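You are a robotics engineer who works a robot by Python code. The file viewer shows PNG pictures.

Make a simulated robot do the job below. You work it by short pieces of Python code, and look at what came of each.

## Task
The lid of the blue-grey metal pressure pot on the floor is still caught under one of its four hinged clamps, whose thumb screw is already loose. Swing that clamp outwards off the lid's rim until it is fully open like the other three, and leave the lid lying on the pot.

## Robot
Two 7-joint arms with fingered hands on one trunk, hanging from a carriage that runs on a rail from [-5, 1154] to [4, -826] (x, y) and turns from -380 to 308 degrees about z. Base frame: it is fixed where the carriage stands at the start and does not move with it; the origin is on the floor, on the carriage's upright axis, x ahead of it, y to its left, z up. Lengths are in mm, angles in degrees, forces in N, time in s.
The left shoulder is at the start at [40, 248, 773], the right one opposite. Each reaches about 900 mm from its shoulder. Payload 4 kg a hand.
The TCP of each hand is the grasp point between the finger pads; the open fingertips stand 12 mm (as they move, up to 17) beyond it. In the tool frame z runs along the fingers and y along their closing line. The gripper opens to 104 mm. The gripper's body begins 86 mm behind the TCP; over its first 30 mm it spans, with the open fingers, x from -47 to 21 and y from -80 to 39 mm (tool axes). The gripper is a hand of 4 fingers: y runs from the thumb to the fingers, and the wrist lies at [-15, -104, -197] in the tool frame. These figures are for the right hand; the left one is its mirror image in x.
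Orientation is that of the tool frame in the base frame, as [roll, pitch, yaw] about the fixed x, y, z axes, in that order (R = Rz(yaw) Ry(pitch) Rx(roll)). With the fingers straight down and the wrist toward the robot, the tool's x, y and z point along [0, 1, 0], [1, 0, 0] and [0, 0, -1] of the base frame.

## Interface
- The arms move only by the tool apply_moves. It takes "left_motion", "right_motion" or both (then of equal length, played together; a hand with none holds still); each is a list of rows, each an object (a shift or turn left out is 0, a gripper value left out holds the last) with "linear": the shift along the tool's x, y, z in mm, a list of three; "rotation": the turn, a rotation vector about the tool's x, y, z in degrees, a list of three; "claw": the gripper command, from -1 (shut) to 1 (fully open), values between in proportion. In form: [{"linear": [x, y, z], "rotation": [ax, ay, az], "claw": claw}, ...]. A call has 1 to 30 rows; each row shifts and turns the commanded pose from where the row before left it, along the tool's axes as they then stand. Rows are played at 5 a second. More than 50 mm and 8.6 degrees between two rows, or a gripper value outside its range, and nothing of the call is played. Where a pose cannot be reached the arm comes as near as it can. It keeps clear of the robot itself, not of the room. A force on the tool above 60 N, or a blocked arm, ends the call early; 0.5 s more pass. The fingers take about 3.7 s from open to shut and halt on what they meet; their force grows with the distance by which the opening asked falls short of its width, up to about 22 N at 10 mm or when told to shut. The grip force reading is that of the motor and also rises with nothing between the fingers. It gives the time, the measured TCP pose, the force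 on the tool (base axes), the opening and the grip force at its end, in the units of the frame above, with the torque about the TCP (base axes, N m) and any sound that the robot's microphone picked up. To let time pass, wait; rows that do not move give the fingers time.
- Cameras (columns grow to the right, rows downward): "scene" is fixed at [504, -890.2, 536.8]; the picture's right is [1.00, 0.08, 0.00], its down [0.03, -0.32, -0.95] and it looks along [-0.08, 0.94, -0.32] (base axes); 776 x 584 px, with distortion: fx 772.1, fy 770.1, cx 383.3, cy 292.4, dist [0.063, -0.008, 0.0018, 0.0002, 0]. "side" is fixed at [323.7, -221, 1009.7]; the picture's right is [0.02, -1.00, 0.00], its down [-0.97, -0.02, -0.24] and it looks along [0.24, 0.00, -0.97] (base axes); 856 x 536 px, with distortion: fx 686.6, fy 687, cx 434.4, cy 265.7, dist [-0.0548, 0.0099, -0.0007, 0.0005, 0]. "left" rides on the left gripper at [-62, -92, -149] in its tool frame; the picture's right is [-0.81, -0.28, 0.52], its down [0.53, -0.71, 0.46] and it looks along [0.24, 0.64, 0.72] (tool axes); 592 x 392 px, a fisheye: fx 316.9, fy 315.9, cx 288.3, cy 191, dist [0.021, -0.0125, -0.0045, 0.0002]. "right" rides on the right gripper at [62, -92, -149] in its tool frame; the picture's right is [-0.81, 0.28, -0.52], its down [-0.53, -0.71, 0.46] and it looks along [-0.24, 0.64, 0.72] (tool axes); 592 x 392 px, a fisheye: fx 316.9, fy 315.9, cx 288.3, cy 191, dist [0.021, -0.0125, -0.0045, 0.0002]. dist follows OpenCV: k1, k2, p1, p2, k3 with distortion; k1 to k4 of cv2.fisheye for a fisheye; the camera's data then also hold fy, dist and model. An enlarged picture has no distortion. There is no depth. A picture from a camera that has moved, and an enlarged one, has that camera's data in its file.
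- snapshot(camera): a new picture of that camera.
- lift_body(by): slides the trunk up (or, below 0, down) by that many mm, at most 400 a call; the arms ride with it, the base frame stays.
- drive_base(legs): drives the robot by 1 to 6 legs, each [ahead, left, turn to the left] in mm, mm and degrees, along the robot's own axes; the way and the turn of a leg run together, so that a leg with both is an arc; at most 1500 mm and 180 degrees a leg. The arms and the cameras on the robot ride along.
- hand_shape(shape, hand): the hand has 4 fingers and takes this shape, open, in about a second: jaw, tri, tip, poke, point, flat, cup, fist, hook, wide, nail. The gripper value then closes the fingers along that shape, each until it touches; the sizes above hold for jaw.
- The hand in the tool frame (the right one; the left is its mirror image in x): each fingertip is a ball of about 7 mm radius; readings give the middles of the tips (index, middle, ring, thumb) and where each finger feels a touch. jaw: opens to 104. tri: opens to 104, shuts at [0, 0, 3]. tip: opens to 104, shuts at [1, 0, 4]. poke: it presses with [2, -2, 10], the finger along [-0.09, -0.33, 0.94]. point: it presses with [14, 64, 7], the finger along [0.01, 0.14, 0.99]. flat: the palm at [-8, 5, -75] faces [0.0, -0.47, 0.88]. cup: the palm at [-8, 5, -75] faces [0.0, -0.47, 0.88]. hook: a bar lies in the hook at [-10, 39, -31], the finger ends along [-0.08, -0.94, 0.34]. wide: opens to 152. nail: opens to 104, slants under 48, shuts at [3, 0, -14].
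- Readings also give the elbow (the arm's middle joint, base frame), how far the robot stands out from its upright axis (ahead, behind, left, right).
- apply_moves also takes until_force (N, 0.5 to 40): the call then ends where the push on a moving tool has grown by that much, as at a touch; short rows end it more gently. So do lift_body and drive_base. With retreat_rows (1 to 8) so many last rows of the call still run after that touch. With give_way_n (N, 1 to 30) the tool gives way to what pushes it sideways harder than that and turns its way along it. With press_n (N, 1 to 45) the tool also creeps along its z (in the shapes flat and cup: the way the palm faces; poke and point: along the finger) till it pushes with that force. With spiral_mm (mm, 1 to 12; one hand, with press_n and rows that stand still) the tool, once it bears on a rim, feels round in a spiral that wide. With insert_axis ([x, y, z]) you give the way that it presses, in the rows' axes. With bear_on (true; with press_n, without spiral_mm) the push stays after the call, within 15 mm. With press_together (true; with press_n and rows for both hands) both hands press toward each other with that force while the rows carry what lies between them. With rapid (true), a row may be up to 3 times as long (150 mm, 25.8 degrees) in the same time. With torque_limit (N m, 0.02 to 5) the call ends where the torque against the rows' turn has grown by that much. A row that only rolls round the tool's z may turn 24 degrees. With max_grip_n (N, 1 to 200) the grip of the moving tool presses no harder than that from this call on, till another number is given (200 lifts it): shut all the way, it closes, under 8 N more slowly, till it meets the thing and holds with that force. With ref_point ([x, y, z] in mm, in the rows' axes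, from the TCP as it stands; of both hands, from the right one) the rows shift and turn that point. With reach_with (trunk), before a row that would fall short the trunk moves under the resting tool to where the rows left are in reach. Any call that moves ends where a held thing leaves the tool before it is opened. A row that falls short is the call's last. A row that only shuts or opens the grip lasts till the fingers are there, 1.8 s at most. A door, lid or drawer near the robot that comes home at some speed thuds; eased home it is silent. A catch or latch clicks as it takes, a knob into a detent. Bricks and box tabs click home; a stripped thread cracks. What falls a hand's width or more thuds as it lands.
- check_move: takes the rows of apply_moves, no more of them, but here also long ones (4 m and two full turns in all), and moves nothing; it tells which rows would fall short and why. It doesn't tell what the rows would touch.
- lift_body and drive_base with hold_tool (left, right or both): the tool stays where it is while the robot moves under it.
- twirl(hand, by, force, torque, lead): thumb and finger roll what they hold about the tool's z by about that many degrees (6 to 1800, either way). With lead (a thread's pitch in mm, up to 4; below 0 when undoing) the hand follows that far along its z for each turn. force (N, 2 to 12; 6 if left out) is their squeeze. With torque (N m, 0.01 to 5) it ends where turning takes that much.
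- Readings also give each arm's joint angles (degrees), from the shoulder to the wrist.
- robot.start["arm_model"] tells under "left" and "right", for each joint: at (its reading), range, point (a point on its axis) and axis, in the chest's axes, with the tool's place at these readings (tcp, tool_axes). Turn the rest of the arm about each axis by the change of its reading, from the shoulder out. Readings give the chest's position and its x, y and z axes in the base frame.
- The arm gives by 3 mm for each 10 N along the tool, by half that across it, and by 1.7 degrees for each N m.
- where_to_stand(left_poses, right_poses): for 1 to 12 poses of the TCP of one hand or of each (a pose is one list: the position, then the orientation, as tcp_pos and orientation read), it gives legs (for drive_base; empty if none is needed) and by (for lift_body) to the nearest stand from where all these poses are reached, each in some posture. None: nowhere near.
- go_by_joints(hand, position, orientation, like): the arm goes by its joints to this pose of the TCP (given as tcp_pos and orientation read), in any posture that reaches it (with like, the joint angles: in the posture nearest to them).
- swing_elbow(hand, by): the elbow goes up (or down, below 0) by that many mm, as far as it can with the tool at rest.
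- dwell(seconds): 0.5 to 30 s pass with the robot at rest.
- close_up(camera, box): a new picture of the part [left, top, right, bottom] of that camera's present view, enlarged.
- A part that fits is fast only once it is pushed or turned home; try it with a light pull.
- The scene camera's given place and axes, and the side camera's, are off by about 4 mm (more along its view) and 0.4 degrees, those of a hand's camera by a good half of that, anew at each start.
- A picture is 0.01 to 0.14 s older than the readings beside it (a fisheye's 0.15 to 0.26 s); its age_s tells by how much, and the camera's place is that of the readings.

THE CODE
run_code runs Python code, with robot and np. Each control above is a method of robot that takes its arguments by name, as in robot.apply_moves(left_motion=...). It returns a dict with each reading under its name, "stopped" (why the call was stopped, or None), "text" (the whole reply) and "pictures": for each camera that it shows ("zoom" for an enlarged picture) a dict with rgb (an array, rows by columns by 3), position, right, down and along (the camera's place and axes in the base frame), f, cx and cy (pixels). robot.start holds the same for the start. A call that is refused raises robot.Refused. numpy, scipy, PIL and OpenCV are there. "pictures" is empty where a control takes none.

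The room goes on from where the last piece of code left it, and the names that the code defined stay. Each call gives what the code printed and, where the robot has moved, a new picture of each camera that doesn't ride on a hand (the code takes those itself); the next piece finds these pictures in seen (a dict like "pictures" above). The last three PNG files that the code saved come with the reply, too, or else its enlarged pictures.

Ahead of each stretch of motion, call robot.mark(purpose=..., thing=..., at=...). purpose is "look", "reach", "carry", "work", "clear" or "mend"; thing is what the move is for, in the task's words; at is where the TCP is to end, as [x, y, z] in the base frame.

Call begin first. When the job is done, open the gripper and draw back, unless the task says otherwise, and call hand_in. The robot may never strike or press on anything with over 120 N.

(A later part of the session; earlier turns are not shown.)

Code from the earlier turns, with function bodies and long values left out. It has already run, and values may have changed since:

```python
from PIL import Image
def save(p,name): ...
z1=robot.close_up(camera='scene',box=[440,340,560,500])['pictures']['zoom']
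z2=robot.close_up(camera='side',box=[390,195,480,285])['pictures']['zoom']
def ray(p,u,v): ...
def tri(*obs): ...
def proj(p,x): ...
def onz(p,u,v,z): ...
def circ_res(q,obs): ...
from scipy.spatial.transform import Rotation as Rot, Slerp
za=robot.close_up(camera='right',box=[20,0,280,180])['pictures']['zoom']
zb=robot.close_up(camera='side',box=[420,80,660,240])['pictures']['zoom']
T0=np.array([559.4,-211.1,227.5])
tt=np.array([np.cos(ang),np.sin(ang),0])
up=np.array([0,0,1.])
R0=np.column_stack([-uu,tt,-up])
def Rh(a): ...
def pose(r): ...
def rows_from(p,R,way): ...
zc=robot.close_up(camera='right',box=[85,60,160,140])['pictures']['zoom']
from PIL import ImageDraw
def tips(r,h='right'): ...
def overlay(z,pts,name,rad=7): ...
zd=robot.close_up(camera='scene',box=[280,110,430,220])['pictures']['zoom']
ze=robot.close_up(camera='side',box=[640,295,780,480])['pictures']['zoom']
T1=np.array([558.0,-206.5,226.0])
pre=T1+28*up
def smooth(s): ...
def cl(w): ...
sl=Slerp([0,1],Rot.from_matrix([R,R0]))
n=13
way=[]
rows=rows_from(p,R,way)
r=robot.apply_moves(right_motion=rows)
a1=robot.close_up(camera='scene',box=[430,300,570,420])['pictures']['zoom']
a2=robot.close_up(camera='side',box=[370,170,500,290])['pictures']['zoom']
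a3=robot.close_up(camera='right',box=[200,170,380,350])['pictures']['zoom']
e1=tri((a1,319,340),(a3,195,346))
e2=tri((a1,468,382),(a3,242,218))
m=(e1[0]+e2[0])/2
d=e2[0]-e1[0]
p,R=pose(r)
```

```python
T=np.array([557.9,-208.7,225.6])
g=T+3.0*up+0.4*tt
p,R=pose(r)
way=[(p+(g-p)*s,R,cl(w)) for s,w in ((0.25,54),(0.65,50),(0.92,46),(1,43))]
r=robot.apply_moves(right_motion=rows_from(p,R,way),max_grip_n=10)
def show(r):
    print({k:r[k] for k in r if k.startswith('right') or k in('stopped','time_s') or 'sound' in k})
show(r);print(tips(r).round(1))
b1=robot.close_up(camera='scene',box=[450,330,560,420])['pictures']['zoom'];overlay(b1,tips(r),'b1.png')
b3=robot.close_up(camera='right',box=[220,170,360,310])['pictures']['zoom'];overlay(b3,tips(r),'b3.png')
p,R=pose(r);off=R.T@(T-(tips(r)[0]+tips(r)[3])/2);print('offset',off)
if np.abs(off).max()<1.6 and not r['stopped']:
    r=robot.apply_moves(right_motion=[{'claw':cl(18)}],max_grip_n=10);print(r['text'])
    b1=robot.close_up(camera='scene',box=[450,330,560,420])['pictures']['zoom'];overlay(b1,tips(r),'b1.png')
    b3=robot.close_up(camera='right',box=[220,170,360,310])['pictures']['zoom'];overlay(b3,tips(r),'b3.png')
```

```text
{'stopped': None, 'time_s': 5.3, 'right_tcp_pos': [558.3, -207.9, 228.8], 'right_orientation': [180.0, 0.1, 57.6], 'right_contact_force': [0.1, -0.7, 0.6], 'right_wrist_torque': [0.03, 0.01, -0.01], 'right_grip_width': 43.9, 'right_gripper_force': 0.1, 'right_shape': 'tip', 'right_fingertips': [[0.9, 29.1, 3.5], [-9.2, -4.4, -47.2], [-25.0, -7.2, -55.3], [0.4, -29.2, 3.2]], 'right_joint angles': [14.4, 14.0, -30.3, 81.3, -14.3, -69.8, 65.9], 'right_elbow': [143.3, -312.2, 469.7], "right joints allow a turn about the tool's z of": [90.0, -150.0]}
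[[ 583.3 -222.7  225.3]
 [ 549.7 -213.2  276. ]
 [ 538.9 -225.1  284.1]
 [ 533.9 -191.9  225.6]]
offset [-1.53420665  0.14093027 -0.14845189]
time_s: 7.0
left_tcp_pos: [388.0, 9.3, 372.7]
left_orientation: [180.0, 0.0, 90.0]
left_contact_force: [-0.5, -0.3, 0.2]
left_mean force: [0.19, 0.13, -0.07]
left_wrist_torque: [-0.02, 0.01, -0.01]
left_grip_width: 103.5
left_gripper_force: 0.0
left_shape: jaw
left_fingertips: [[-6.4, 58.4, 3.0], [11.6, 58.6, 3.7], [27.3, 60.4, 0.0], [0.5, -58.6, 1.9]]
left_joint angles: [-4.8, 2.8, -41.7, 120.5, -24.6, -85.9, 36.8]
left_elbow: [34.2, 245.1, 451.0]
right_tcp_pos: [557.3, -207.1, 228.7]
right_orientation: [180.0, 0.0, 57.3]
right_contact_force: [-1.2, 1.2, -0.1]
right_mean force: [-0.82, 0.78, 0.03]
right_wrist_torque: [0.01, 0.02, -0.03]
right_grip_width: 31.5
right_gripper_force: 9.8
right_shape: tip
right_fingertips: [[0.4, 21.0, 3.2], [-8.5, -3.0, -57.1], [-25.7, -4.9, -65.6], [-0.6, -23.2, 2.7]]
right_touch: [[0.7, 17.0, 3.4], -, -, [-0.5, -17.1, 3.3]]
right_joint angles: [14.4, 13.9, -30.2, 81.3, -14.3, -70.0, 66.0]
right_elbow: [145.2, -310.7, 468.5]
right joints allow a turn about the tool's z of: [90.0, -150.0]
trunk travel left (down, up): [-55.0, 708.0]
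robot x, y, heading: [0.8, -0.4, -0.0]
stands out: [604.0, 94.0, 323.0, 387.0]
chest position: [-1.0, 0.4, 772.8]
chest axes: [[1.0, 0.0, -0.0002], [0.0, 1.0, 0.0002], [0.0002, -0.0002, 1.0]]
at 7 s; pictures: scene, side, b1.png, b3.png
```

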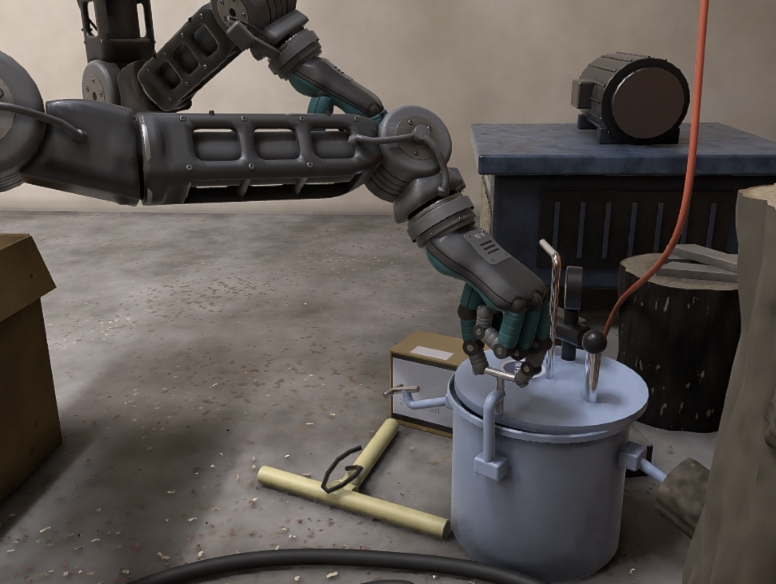

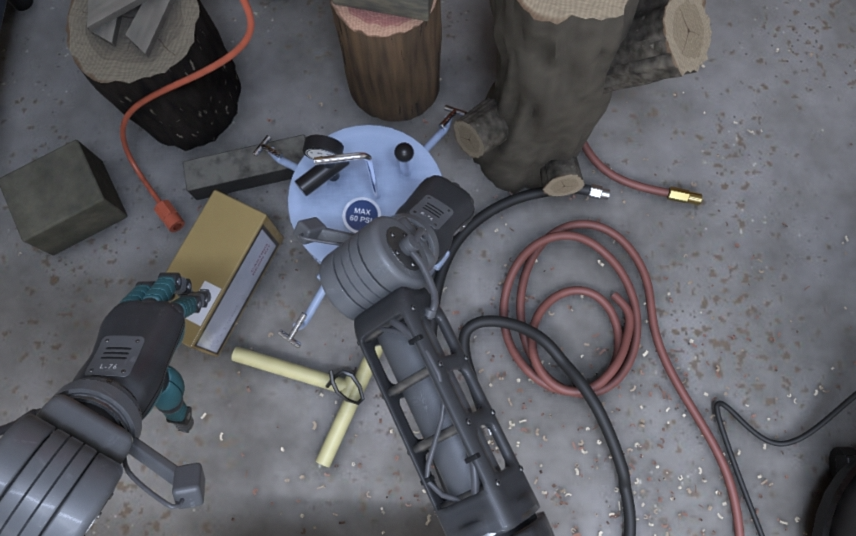

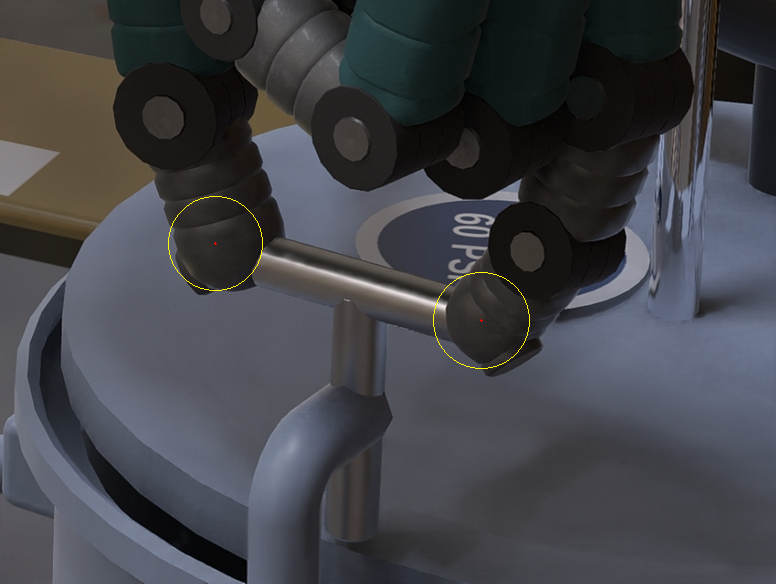

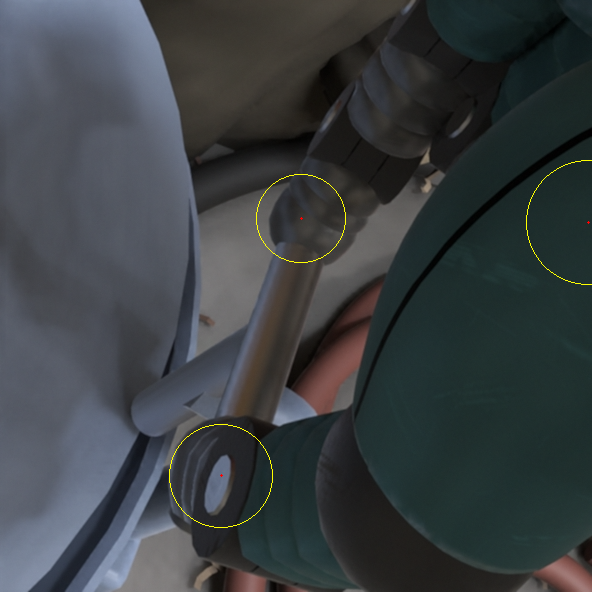

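```python
p,R=pose(r)
ang=np.radians(-32.4)
tt=np.array([np.cos(ang),np.sin(ang),0]); uu=np.array([np.sin(ang),-np.cos(ang),0])
gp=np.array([-0.5,0,3.2]);Tg=p+R@gp;H=Tg+16.3*uu-93.5*up;Rg=R.copy()
def at(a):
    Q=Rh(a*55/110)@Rg
    return (H+Rh(a)@(Tg-H)-Q@gp,Q)
angs=[2,6]+list(np.arange(11,102,5))+[105,108,110]
way=[at(a) for a in angs]
rows=rows_from(p,R,way)
c=robot.check_move(right_motion=rows)['text'];print(c)
assert 'every row is in reach' in c
robot.mark(purpose='work',thing='the hinged clamp: swing it outwards until fully open',at=way[-1][0].round(1).tolist())
r=robot.apply_moves(right_motion=rows,until_force=7);print(r['text'])
c1=robot.close_up(camera='scene',box=[370,330,660,584])['pictures']['zoom'];save(c1,'c1.png')
c3=robot.close_up(camera='right',box=[150,130,380,360])['pictures']['zoom'];save(c3,'c3.png')
```

```text
every row is in reach
right fingertips at the last pose, as now bent (base frame): [[517.0, -312.0, 115.0], [467.0, -345.0, 142.0], [457.0, -357.0, 134.0], [480.0, -289.0, 115.0]]
time_s: 15.0
left_tcp_pos: [388.6, 11.3, 370.0]
left_orientation: [180.0, 0.0, 90.0]
left_contact_force: [1.3, 0.4, 0.3]
left_wrist_torque: [0.01, 0.0, 0.0]
left_grip_width: 103.5
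left_gripper_force: 0.1
left_shape: jaw
left_fingertips: [[-6.4, 58.4, 3.0], [11.6, 58.6, 3.7], [27.3, 60.4, 0.0], [0.5, -58.6, 1.9]]
left_joint angles: [-4.8, 2.9, -41.7, 120.5, -24.7, -85.8, 36.8]
left_elbow: [33.1, 243.5, 446.6]
right_tcp_pos: [497.8, -302.2, 118.1]
right_orientation: [-179.6, -55.3, 57.2]
right_contact_force: [0.1, 2.3, 1.0]
right_wrist_torque: [-0.01, -0.02, -0.05]
right_grip_width: 31.9
right_gripper_force: 9.9
right_shape: tip
right_fingertips: [[0.3, 19.9, 2.0], [-9.4, -2.1, -59.1], [-24.9, -4.2, -64.7], [-0.6, -23.2, 2.7]]
right_touch: [[0.4, 16.8, 2.8], -, -, [-0.1, -17.5, 2.9]]
right_joint angles: [5.7, 31.4, -38.8, 51.1, 22.8, 20.3, 82.6]
right_elbow: [94.3, -400.3, 489.2]
right joints allow a turn about the tool's z of: [130.0, -20.0]
trunk travel left (down, up): [-55.0, 708.0]
robot x, y, heading: [0.8, -0.4, -0.0]
stands out: [530.0, 94.0, 323.0, 478.0]
chest position: [1.0, 0.7, 773.3]
chest axes: [[1.0, 0.0, 0.0], [0.0, 1.0, 0.0007], [0.0, -0.0007, 1.0]]
at 15 s; pictures: scene, side, c1.png, c3.png
```

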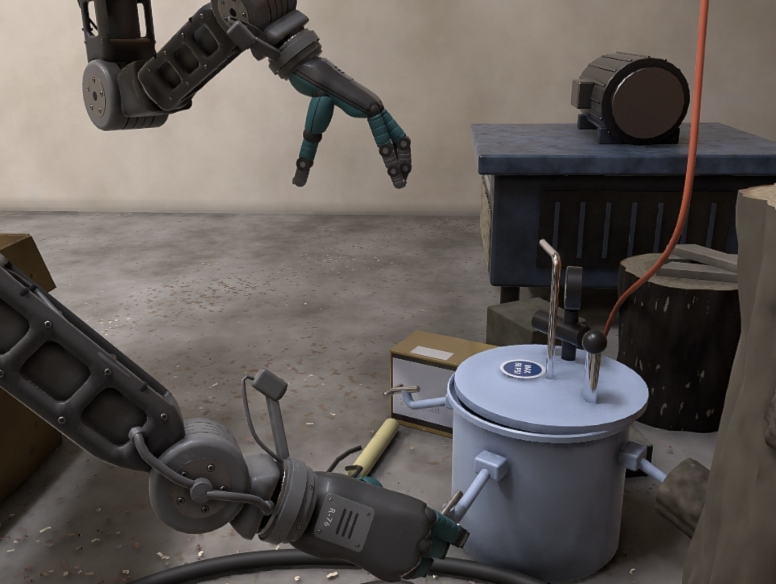

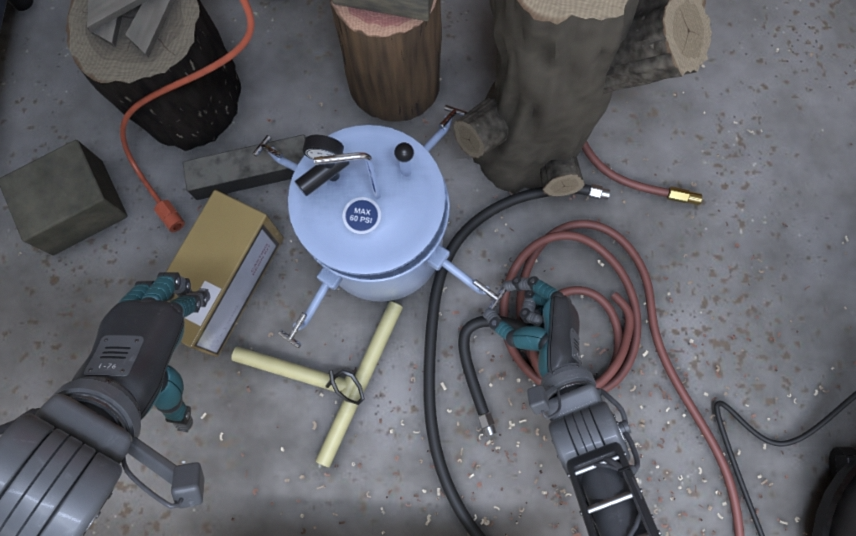

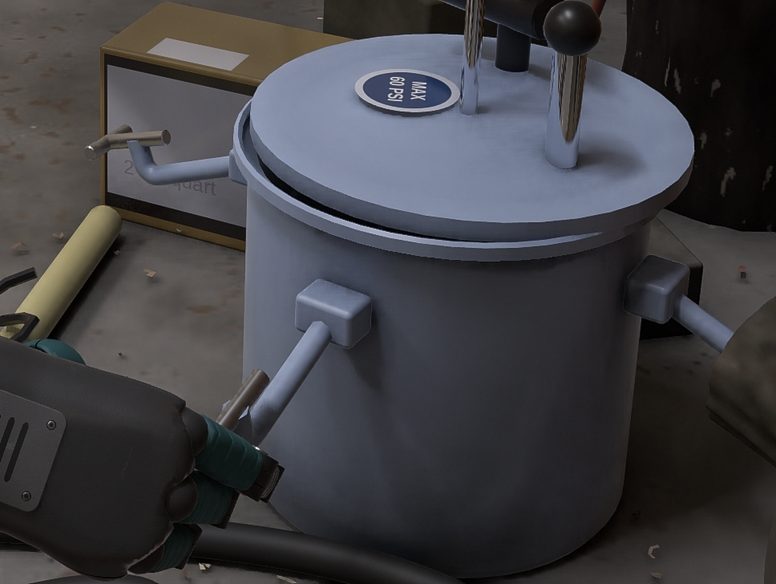

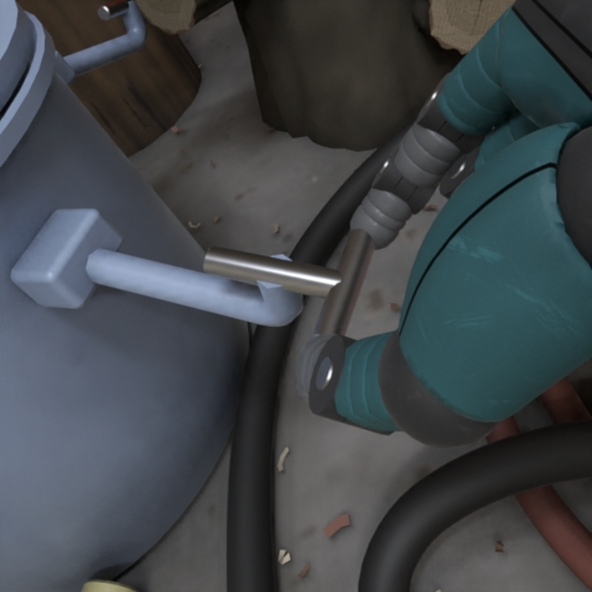

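```python
d1=robot.close_up(camera='scene',box=[420,440,530,540])['pictures']['zoom'];save(d1,'d1.png')
d2=robot.close_up(camera='side',box=[420,235,540,335])['pictures']['zoom'];save(d2,'d2.png')
print(r['stopped'],way[-1][0])
```

```text
None [ 496.9816113  -302.14657191  117.58312132]
at 15 s; pictures: d1.png, d2.png
```

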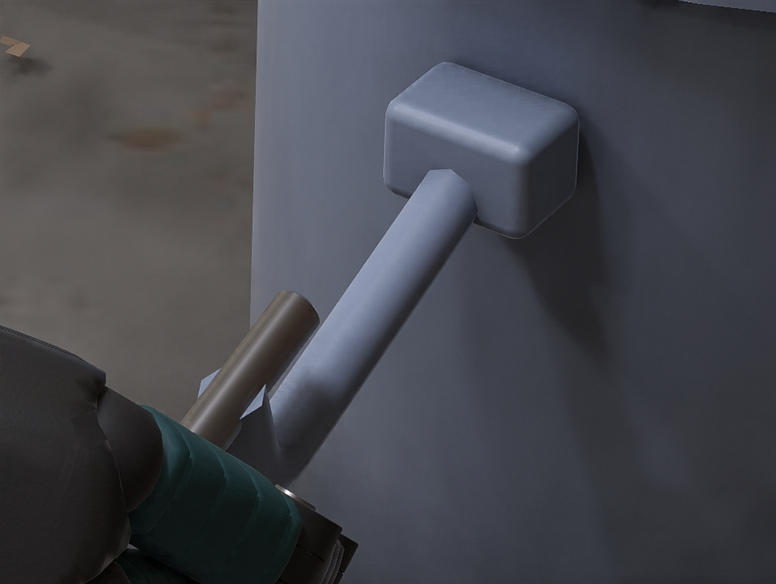

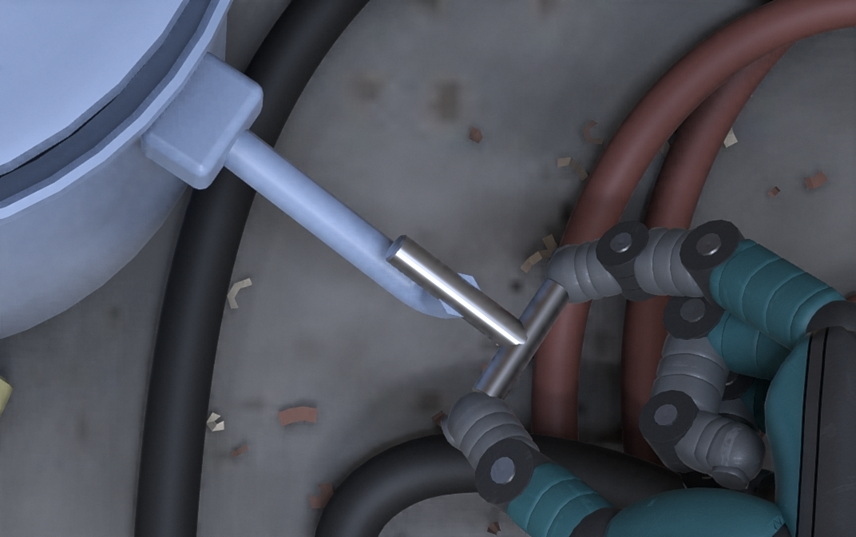

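```python
print('screw tip now',tri((d1,297,309),(d2,397,249)),'neighbour z 130.2')
w2=[at(a) for a in (111,112,113,114)]
r=robot.apply_moves(right_motion=rows_from(*way[-1],w2),until_force=2.5);print(r['text'])
d1=robot.close_up(camera='scene',box=[420,440,530,540])['pictures']['zoom'];save(d1,'d1.png')
d2=robot.close_up(camera='side',box=[420,235,540,335])['pictures']['zoom'];save(d2,'d2.png')
```

```text
screw tip now (array([ 522. , -269.7,  133.4]), [0.6, 0.6]) neighbour z 130.2
time_s: 16.4
left_tcp_pos: [389.6, 10.4, 370.5]
left_orientation: [180.0, 0.0, 90.0]
left_contact_force: [-0.1, -0.4, -0.2]
left_wrist_torque: [0.01, -0.02, 0.02]
left_grip_width: 103.5
left_gripper_force: 0.0
left_shape: jaw
left_fingertips: [[-6.4, 58.4, 3.0], [11.6, 58.6, 3.7], [27.3, 60.4, 0.0], [0.5, -58.6, 1.9]]
left_joint angles: [-4.8, 2.9, -41.7, 120.5, -24.6, -85.8, 36.8]
left_elbow: [33.1, 243.5, 446.6]
right_tcp_pos: [497.9, -301.9, 113.2]
right_orientation: [-179.8, -56.3, 57.5]
right_contact_force: [-1.8, 2.2, 1.3]
right_wrist_torque: [0.02, -0.01, 0.0]
right_grip_width: 28.7
right_gripper_force: 9.6
right_shape: tip
right_fingertips: [[1.0, 20.9, 4.1], [-9.4, -2.1, -59.1], [-24.9, -4.2, -64.7], [1.1, -23.5, 2.9]]
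right_touch: [[0.2, 16.3, 3.6], -, -, [1.2, -17.7, 2.7]]
right_joint angles: [7.1, 30.3, -40.2, 47.8, 22.5, 23.0, 83.9]
right_elbow: [98.4, -394.5, 489.2]
right joints allow a turn about the tool's z of: [130.0, -20.0]
trunk travel left (down, up): [-55.0, 708.0]
robot x, y, heading: [0.8, -0.4, -0.0]
stands out: [530.0, 94.0, 323.0, 473.0]
chest position: [0.5, 0.3, 773.2]
chest axes: [[1.0, 0.0, -0.0004], [0.0, 1.0, 0.0004], [0.0004, -0.0004, 1.0]]
stopped in row 4 (right hand): the force on the tool changed by as much as was asked; the commanded pose now lies on the row's line, as far along as the tool got
at 16 s; pictures: scene, side, d1.png, d2.png
```

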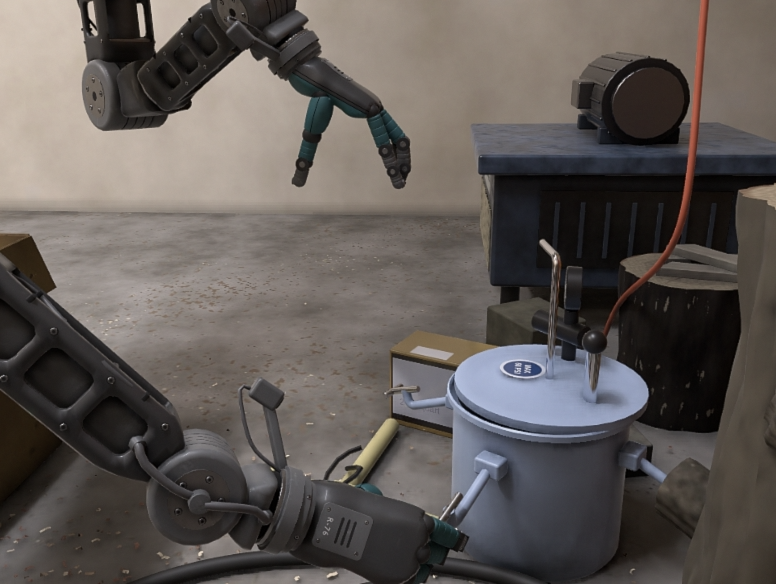

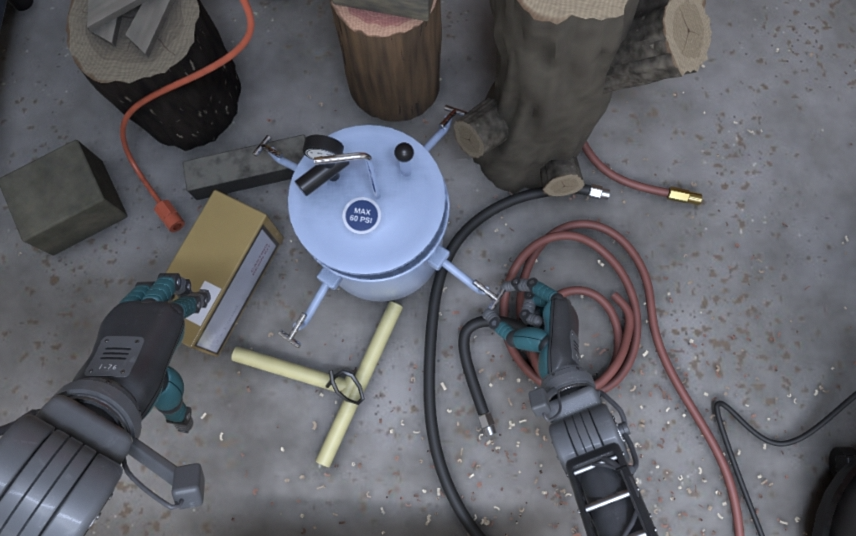

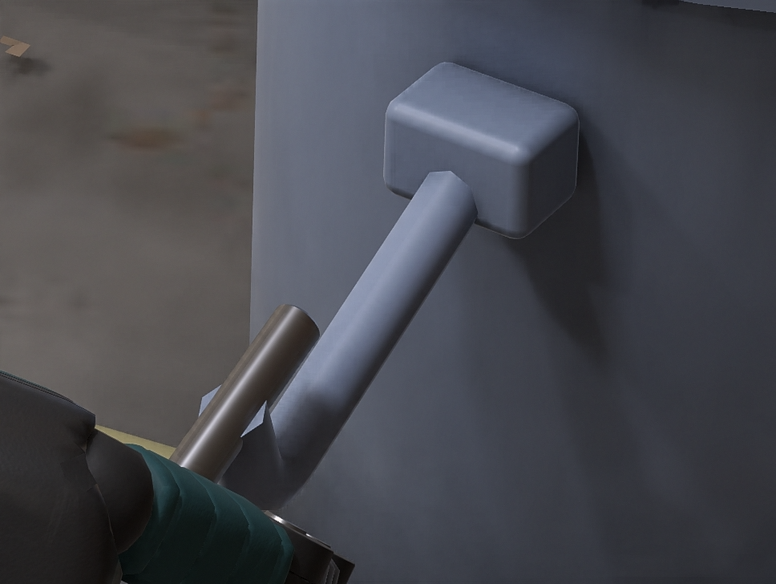

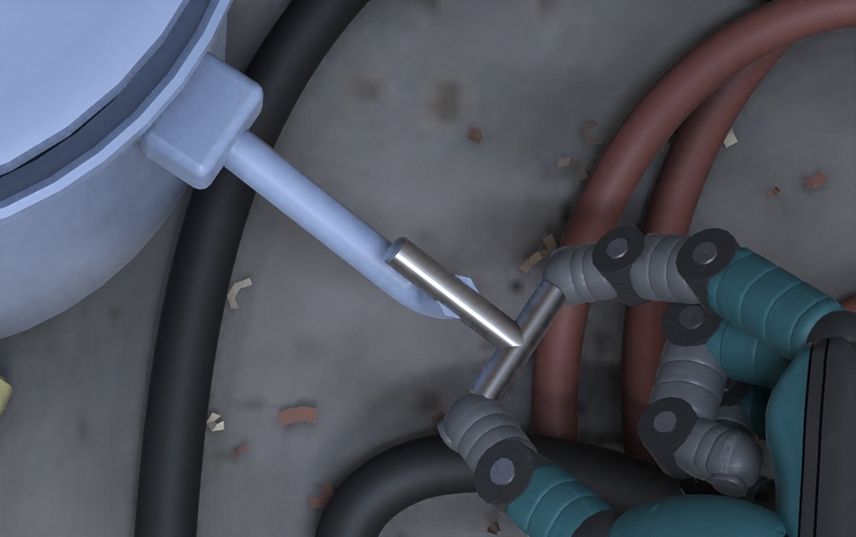

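```python
p,R=pose(r)
end=np.array([425.,-400.,270.])
robot.mark(purpose='clear',thing='the opened clamp',at=end.tolist())
ctrl=p-R[:,2]*95
Rend=Rh(15)@Rg;sl=Slerp([0,1],Rot.from_matrix([R,Rend]))
way3=[(p,R,cl(52))];n=10
for i in range(1,n+1):
    s=smooth(i/n);q=(1-s)**2*p+2*s*(1-s)*ctrl+s*s*end
    way3.append((q,sl(s).as_matrix(),cl(52+52*i/n)))
rows=rows_from(p,R,way3);rows[0]={'claw':cl(52)}
c=robot.check_move(right_motion=rows)['text'];print(c);assert 'every row is in reach' in c
r=robot.apply_moves(right_motion=rows);print(r['text'])
f1=robot.close_up(camera='scene',box=[370,330,690,584])['pictures']['zoom'];save(f1,'f1.png')
f2=robot.close_up(camera='scene',box=[415,440,530,555])['pictures']['zoom'];save(f2,'f2.png')
f3=robot.close_up(camera='side',box=[420,235,540,335])['pictures']['zoom'];save(f3,'f3.png')
```

```text
every row is in reach
right fingertips at the last pose, as now bent (base frame): [[444.0, -410.0, 266.0], [410.0, -420.0, 324.0], [399.0, -433.0, 326.0], [406.0, -387.0, 267.0]]
time_s: 19.9
left_tcp_pos: [388.8, 10.1, 371.9]
left_orientation: [180.0, 0.0, 90.0]
left_contact_force: [-0.4, -0.1, -0.7]
left_wrist_torque: [-0.01, -0.01, -0.03]
left_grip_width: 103.5
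left_gripper_force: 0.0
left_shape: jaw
left_fingertips: [[-6.4, 58.4, 3.0], [11.6, 58.6, 3.7], [27.3, 60.4, 0.0], [0.5, -58.6, 1.9]]
left_joint angles: [-4.8, 2.8, -41.7, 120.6, -24.6, -85.9, 36.8]
left_elbow: [36.4, 244.2, 446.4]
right_tcp_pos: [427.2, -401.8, 268.6]
right_orientation: [-179.7, -15.3, 56.9]
right_contact_force: [-0.2, 0.4, 0.8]
right_wrist_torque: [0.0, -0.02, 0.01]
right_grip_width: 101.7
right_gripper_force: 0.2
right_shape: tip
right_fingertips: [[0.1, 57.0, 3.0], [-8.5, -4.0, -48.0], [-24.1, -7.2, -55.0], [0.2, -59.1, 0.7]]
right_joint angles: [-24.0, 49.2, -6.0, 109.9, 12.5, -45.2, 72.9]
right_elbow: [-22.4, -493.3, 566.5]
right joints allow a turn about the tool's z of: [100.0, -40.0]
trunk travel left (down, up): [-55.0, 708.0]
robot x, y, heading: [0.8, -0.4, -0.0]
stands out: [486.0, 94.0, 322.0, 572.0]
chest position: [0.8, 0.6, 772.9]
chest axes: [[1.0, 0.0, 0.0], [0.0, 1.0, -0.0001], [0.0, 0.0001, 1.0]]
at 20 s; pictures: scene, side, f1.png, f2.png, f3.png
```

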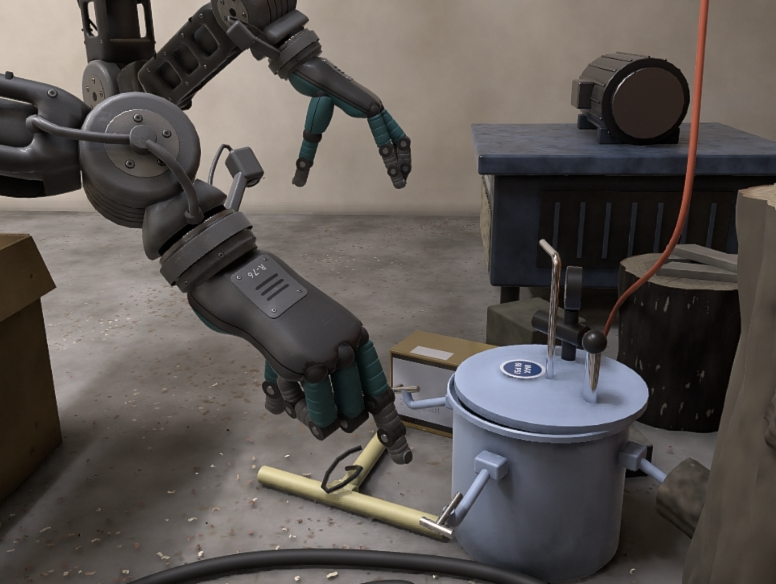

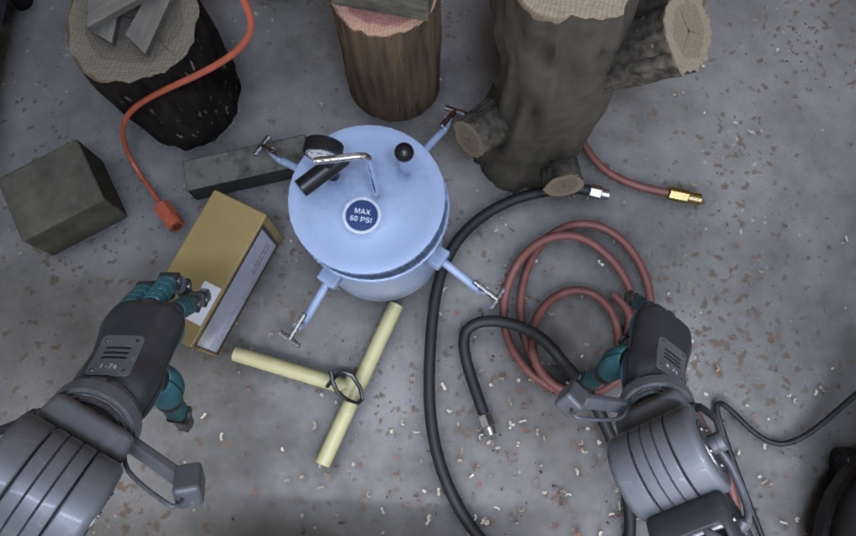

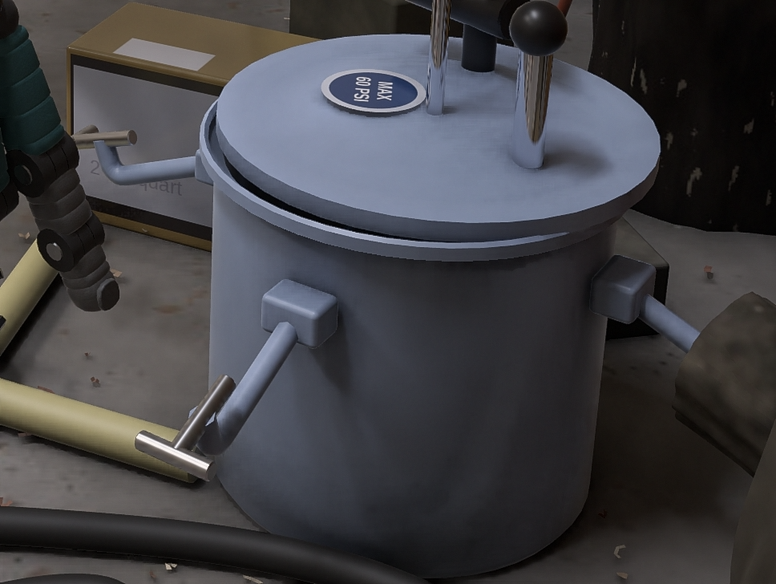

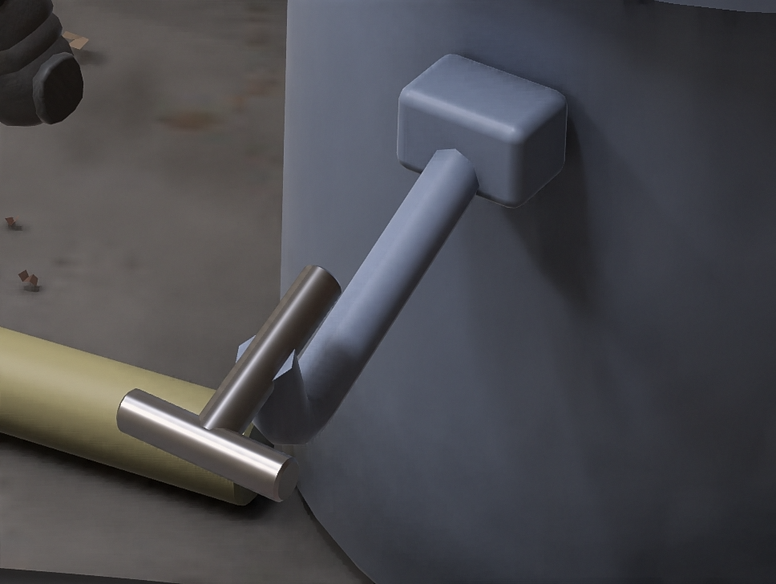

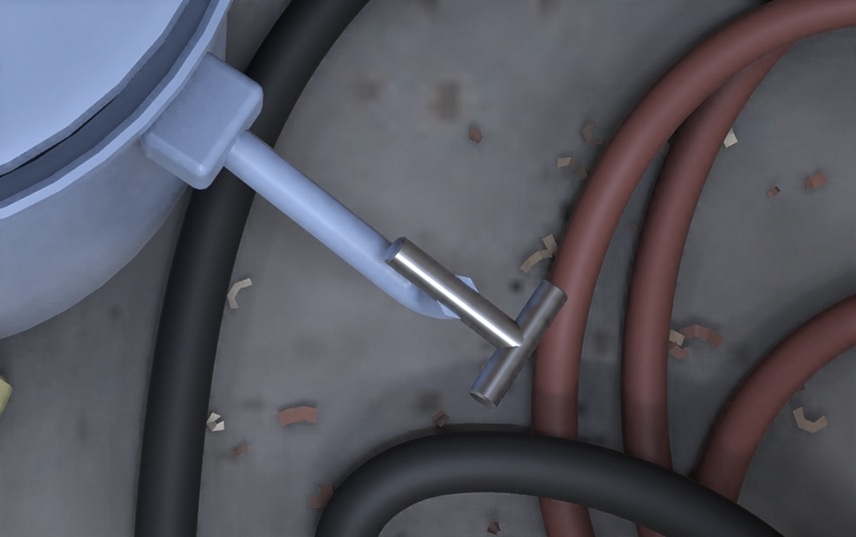

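```python
ea=tri((f2,129,411),(f3,484,397))[0];eb=tri((f2,288,479),(f3,555,288))[0];st=tri((f2,322,283),(f3,395,250))[0]
m=(ea+eb)/2;d=m-st;print(ea,eb,st,'angle',np.degrees(np.arctan2(np.hypot(d[0],d[1]),d[2])),'T height',m[2],'(neighbour: 110 deg, 117 mm)')
```

```text
[ 488.5 -292.2  117.2] [ 516.4 -309.8  117.4] [ 522.3 -269.4  130.3] angle 109.20648159977844 T height 117.30000000000001 (neighbour: 110 deg, 117 mm)
at 20 s; pictures: none, as the robot has not moved
```

Request:
hand_in()

```text
Handed in.
```

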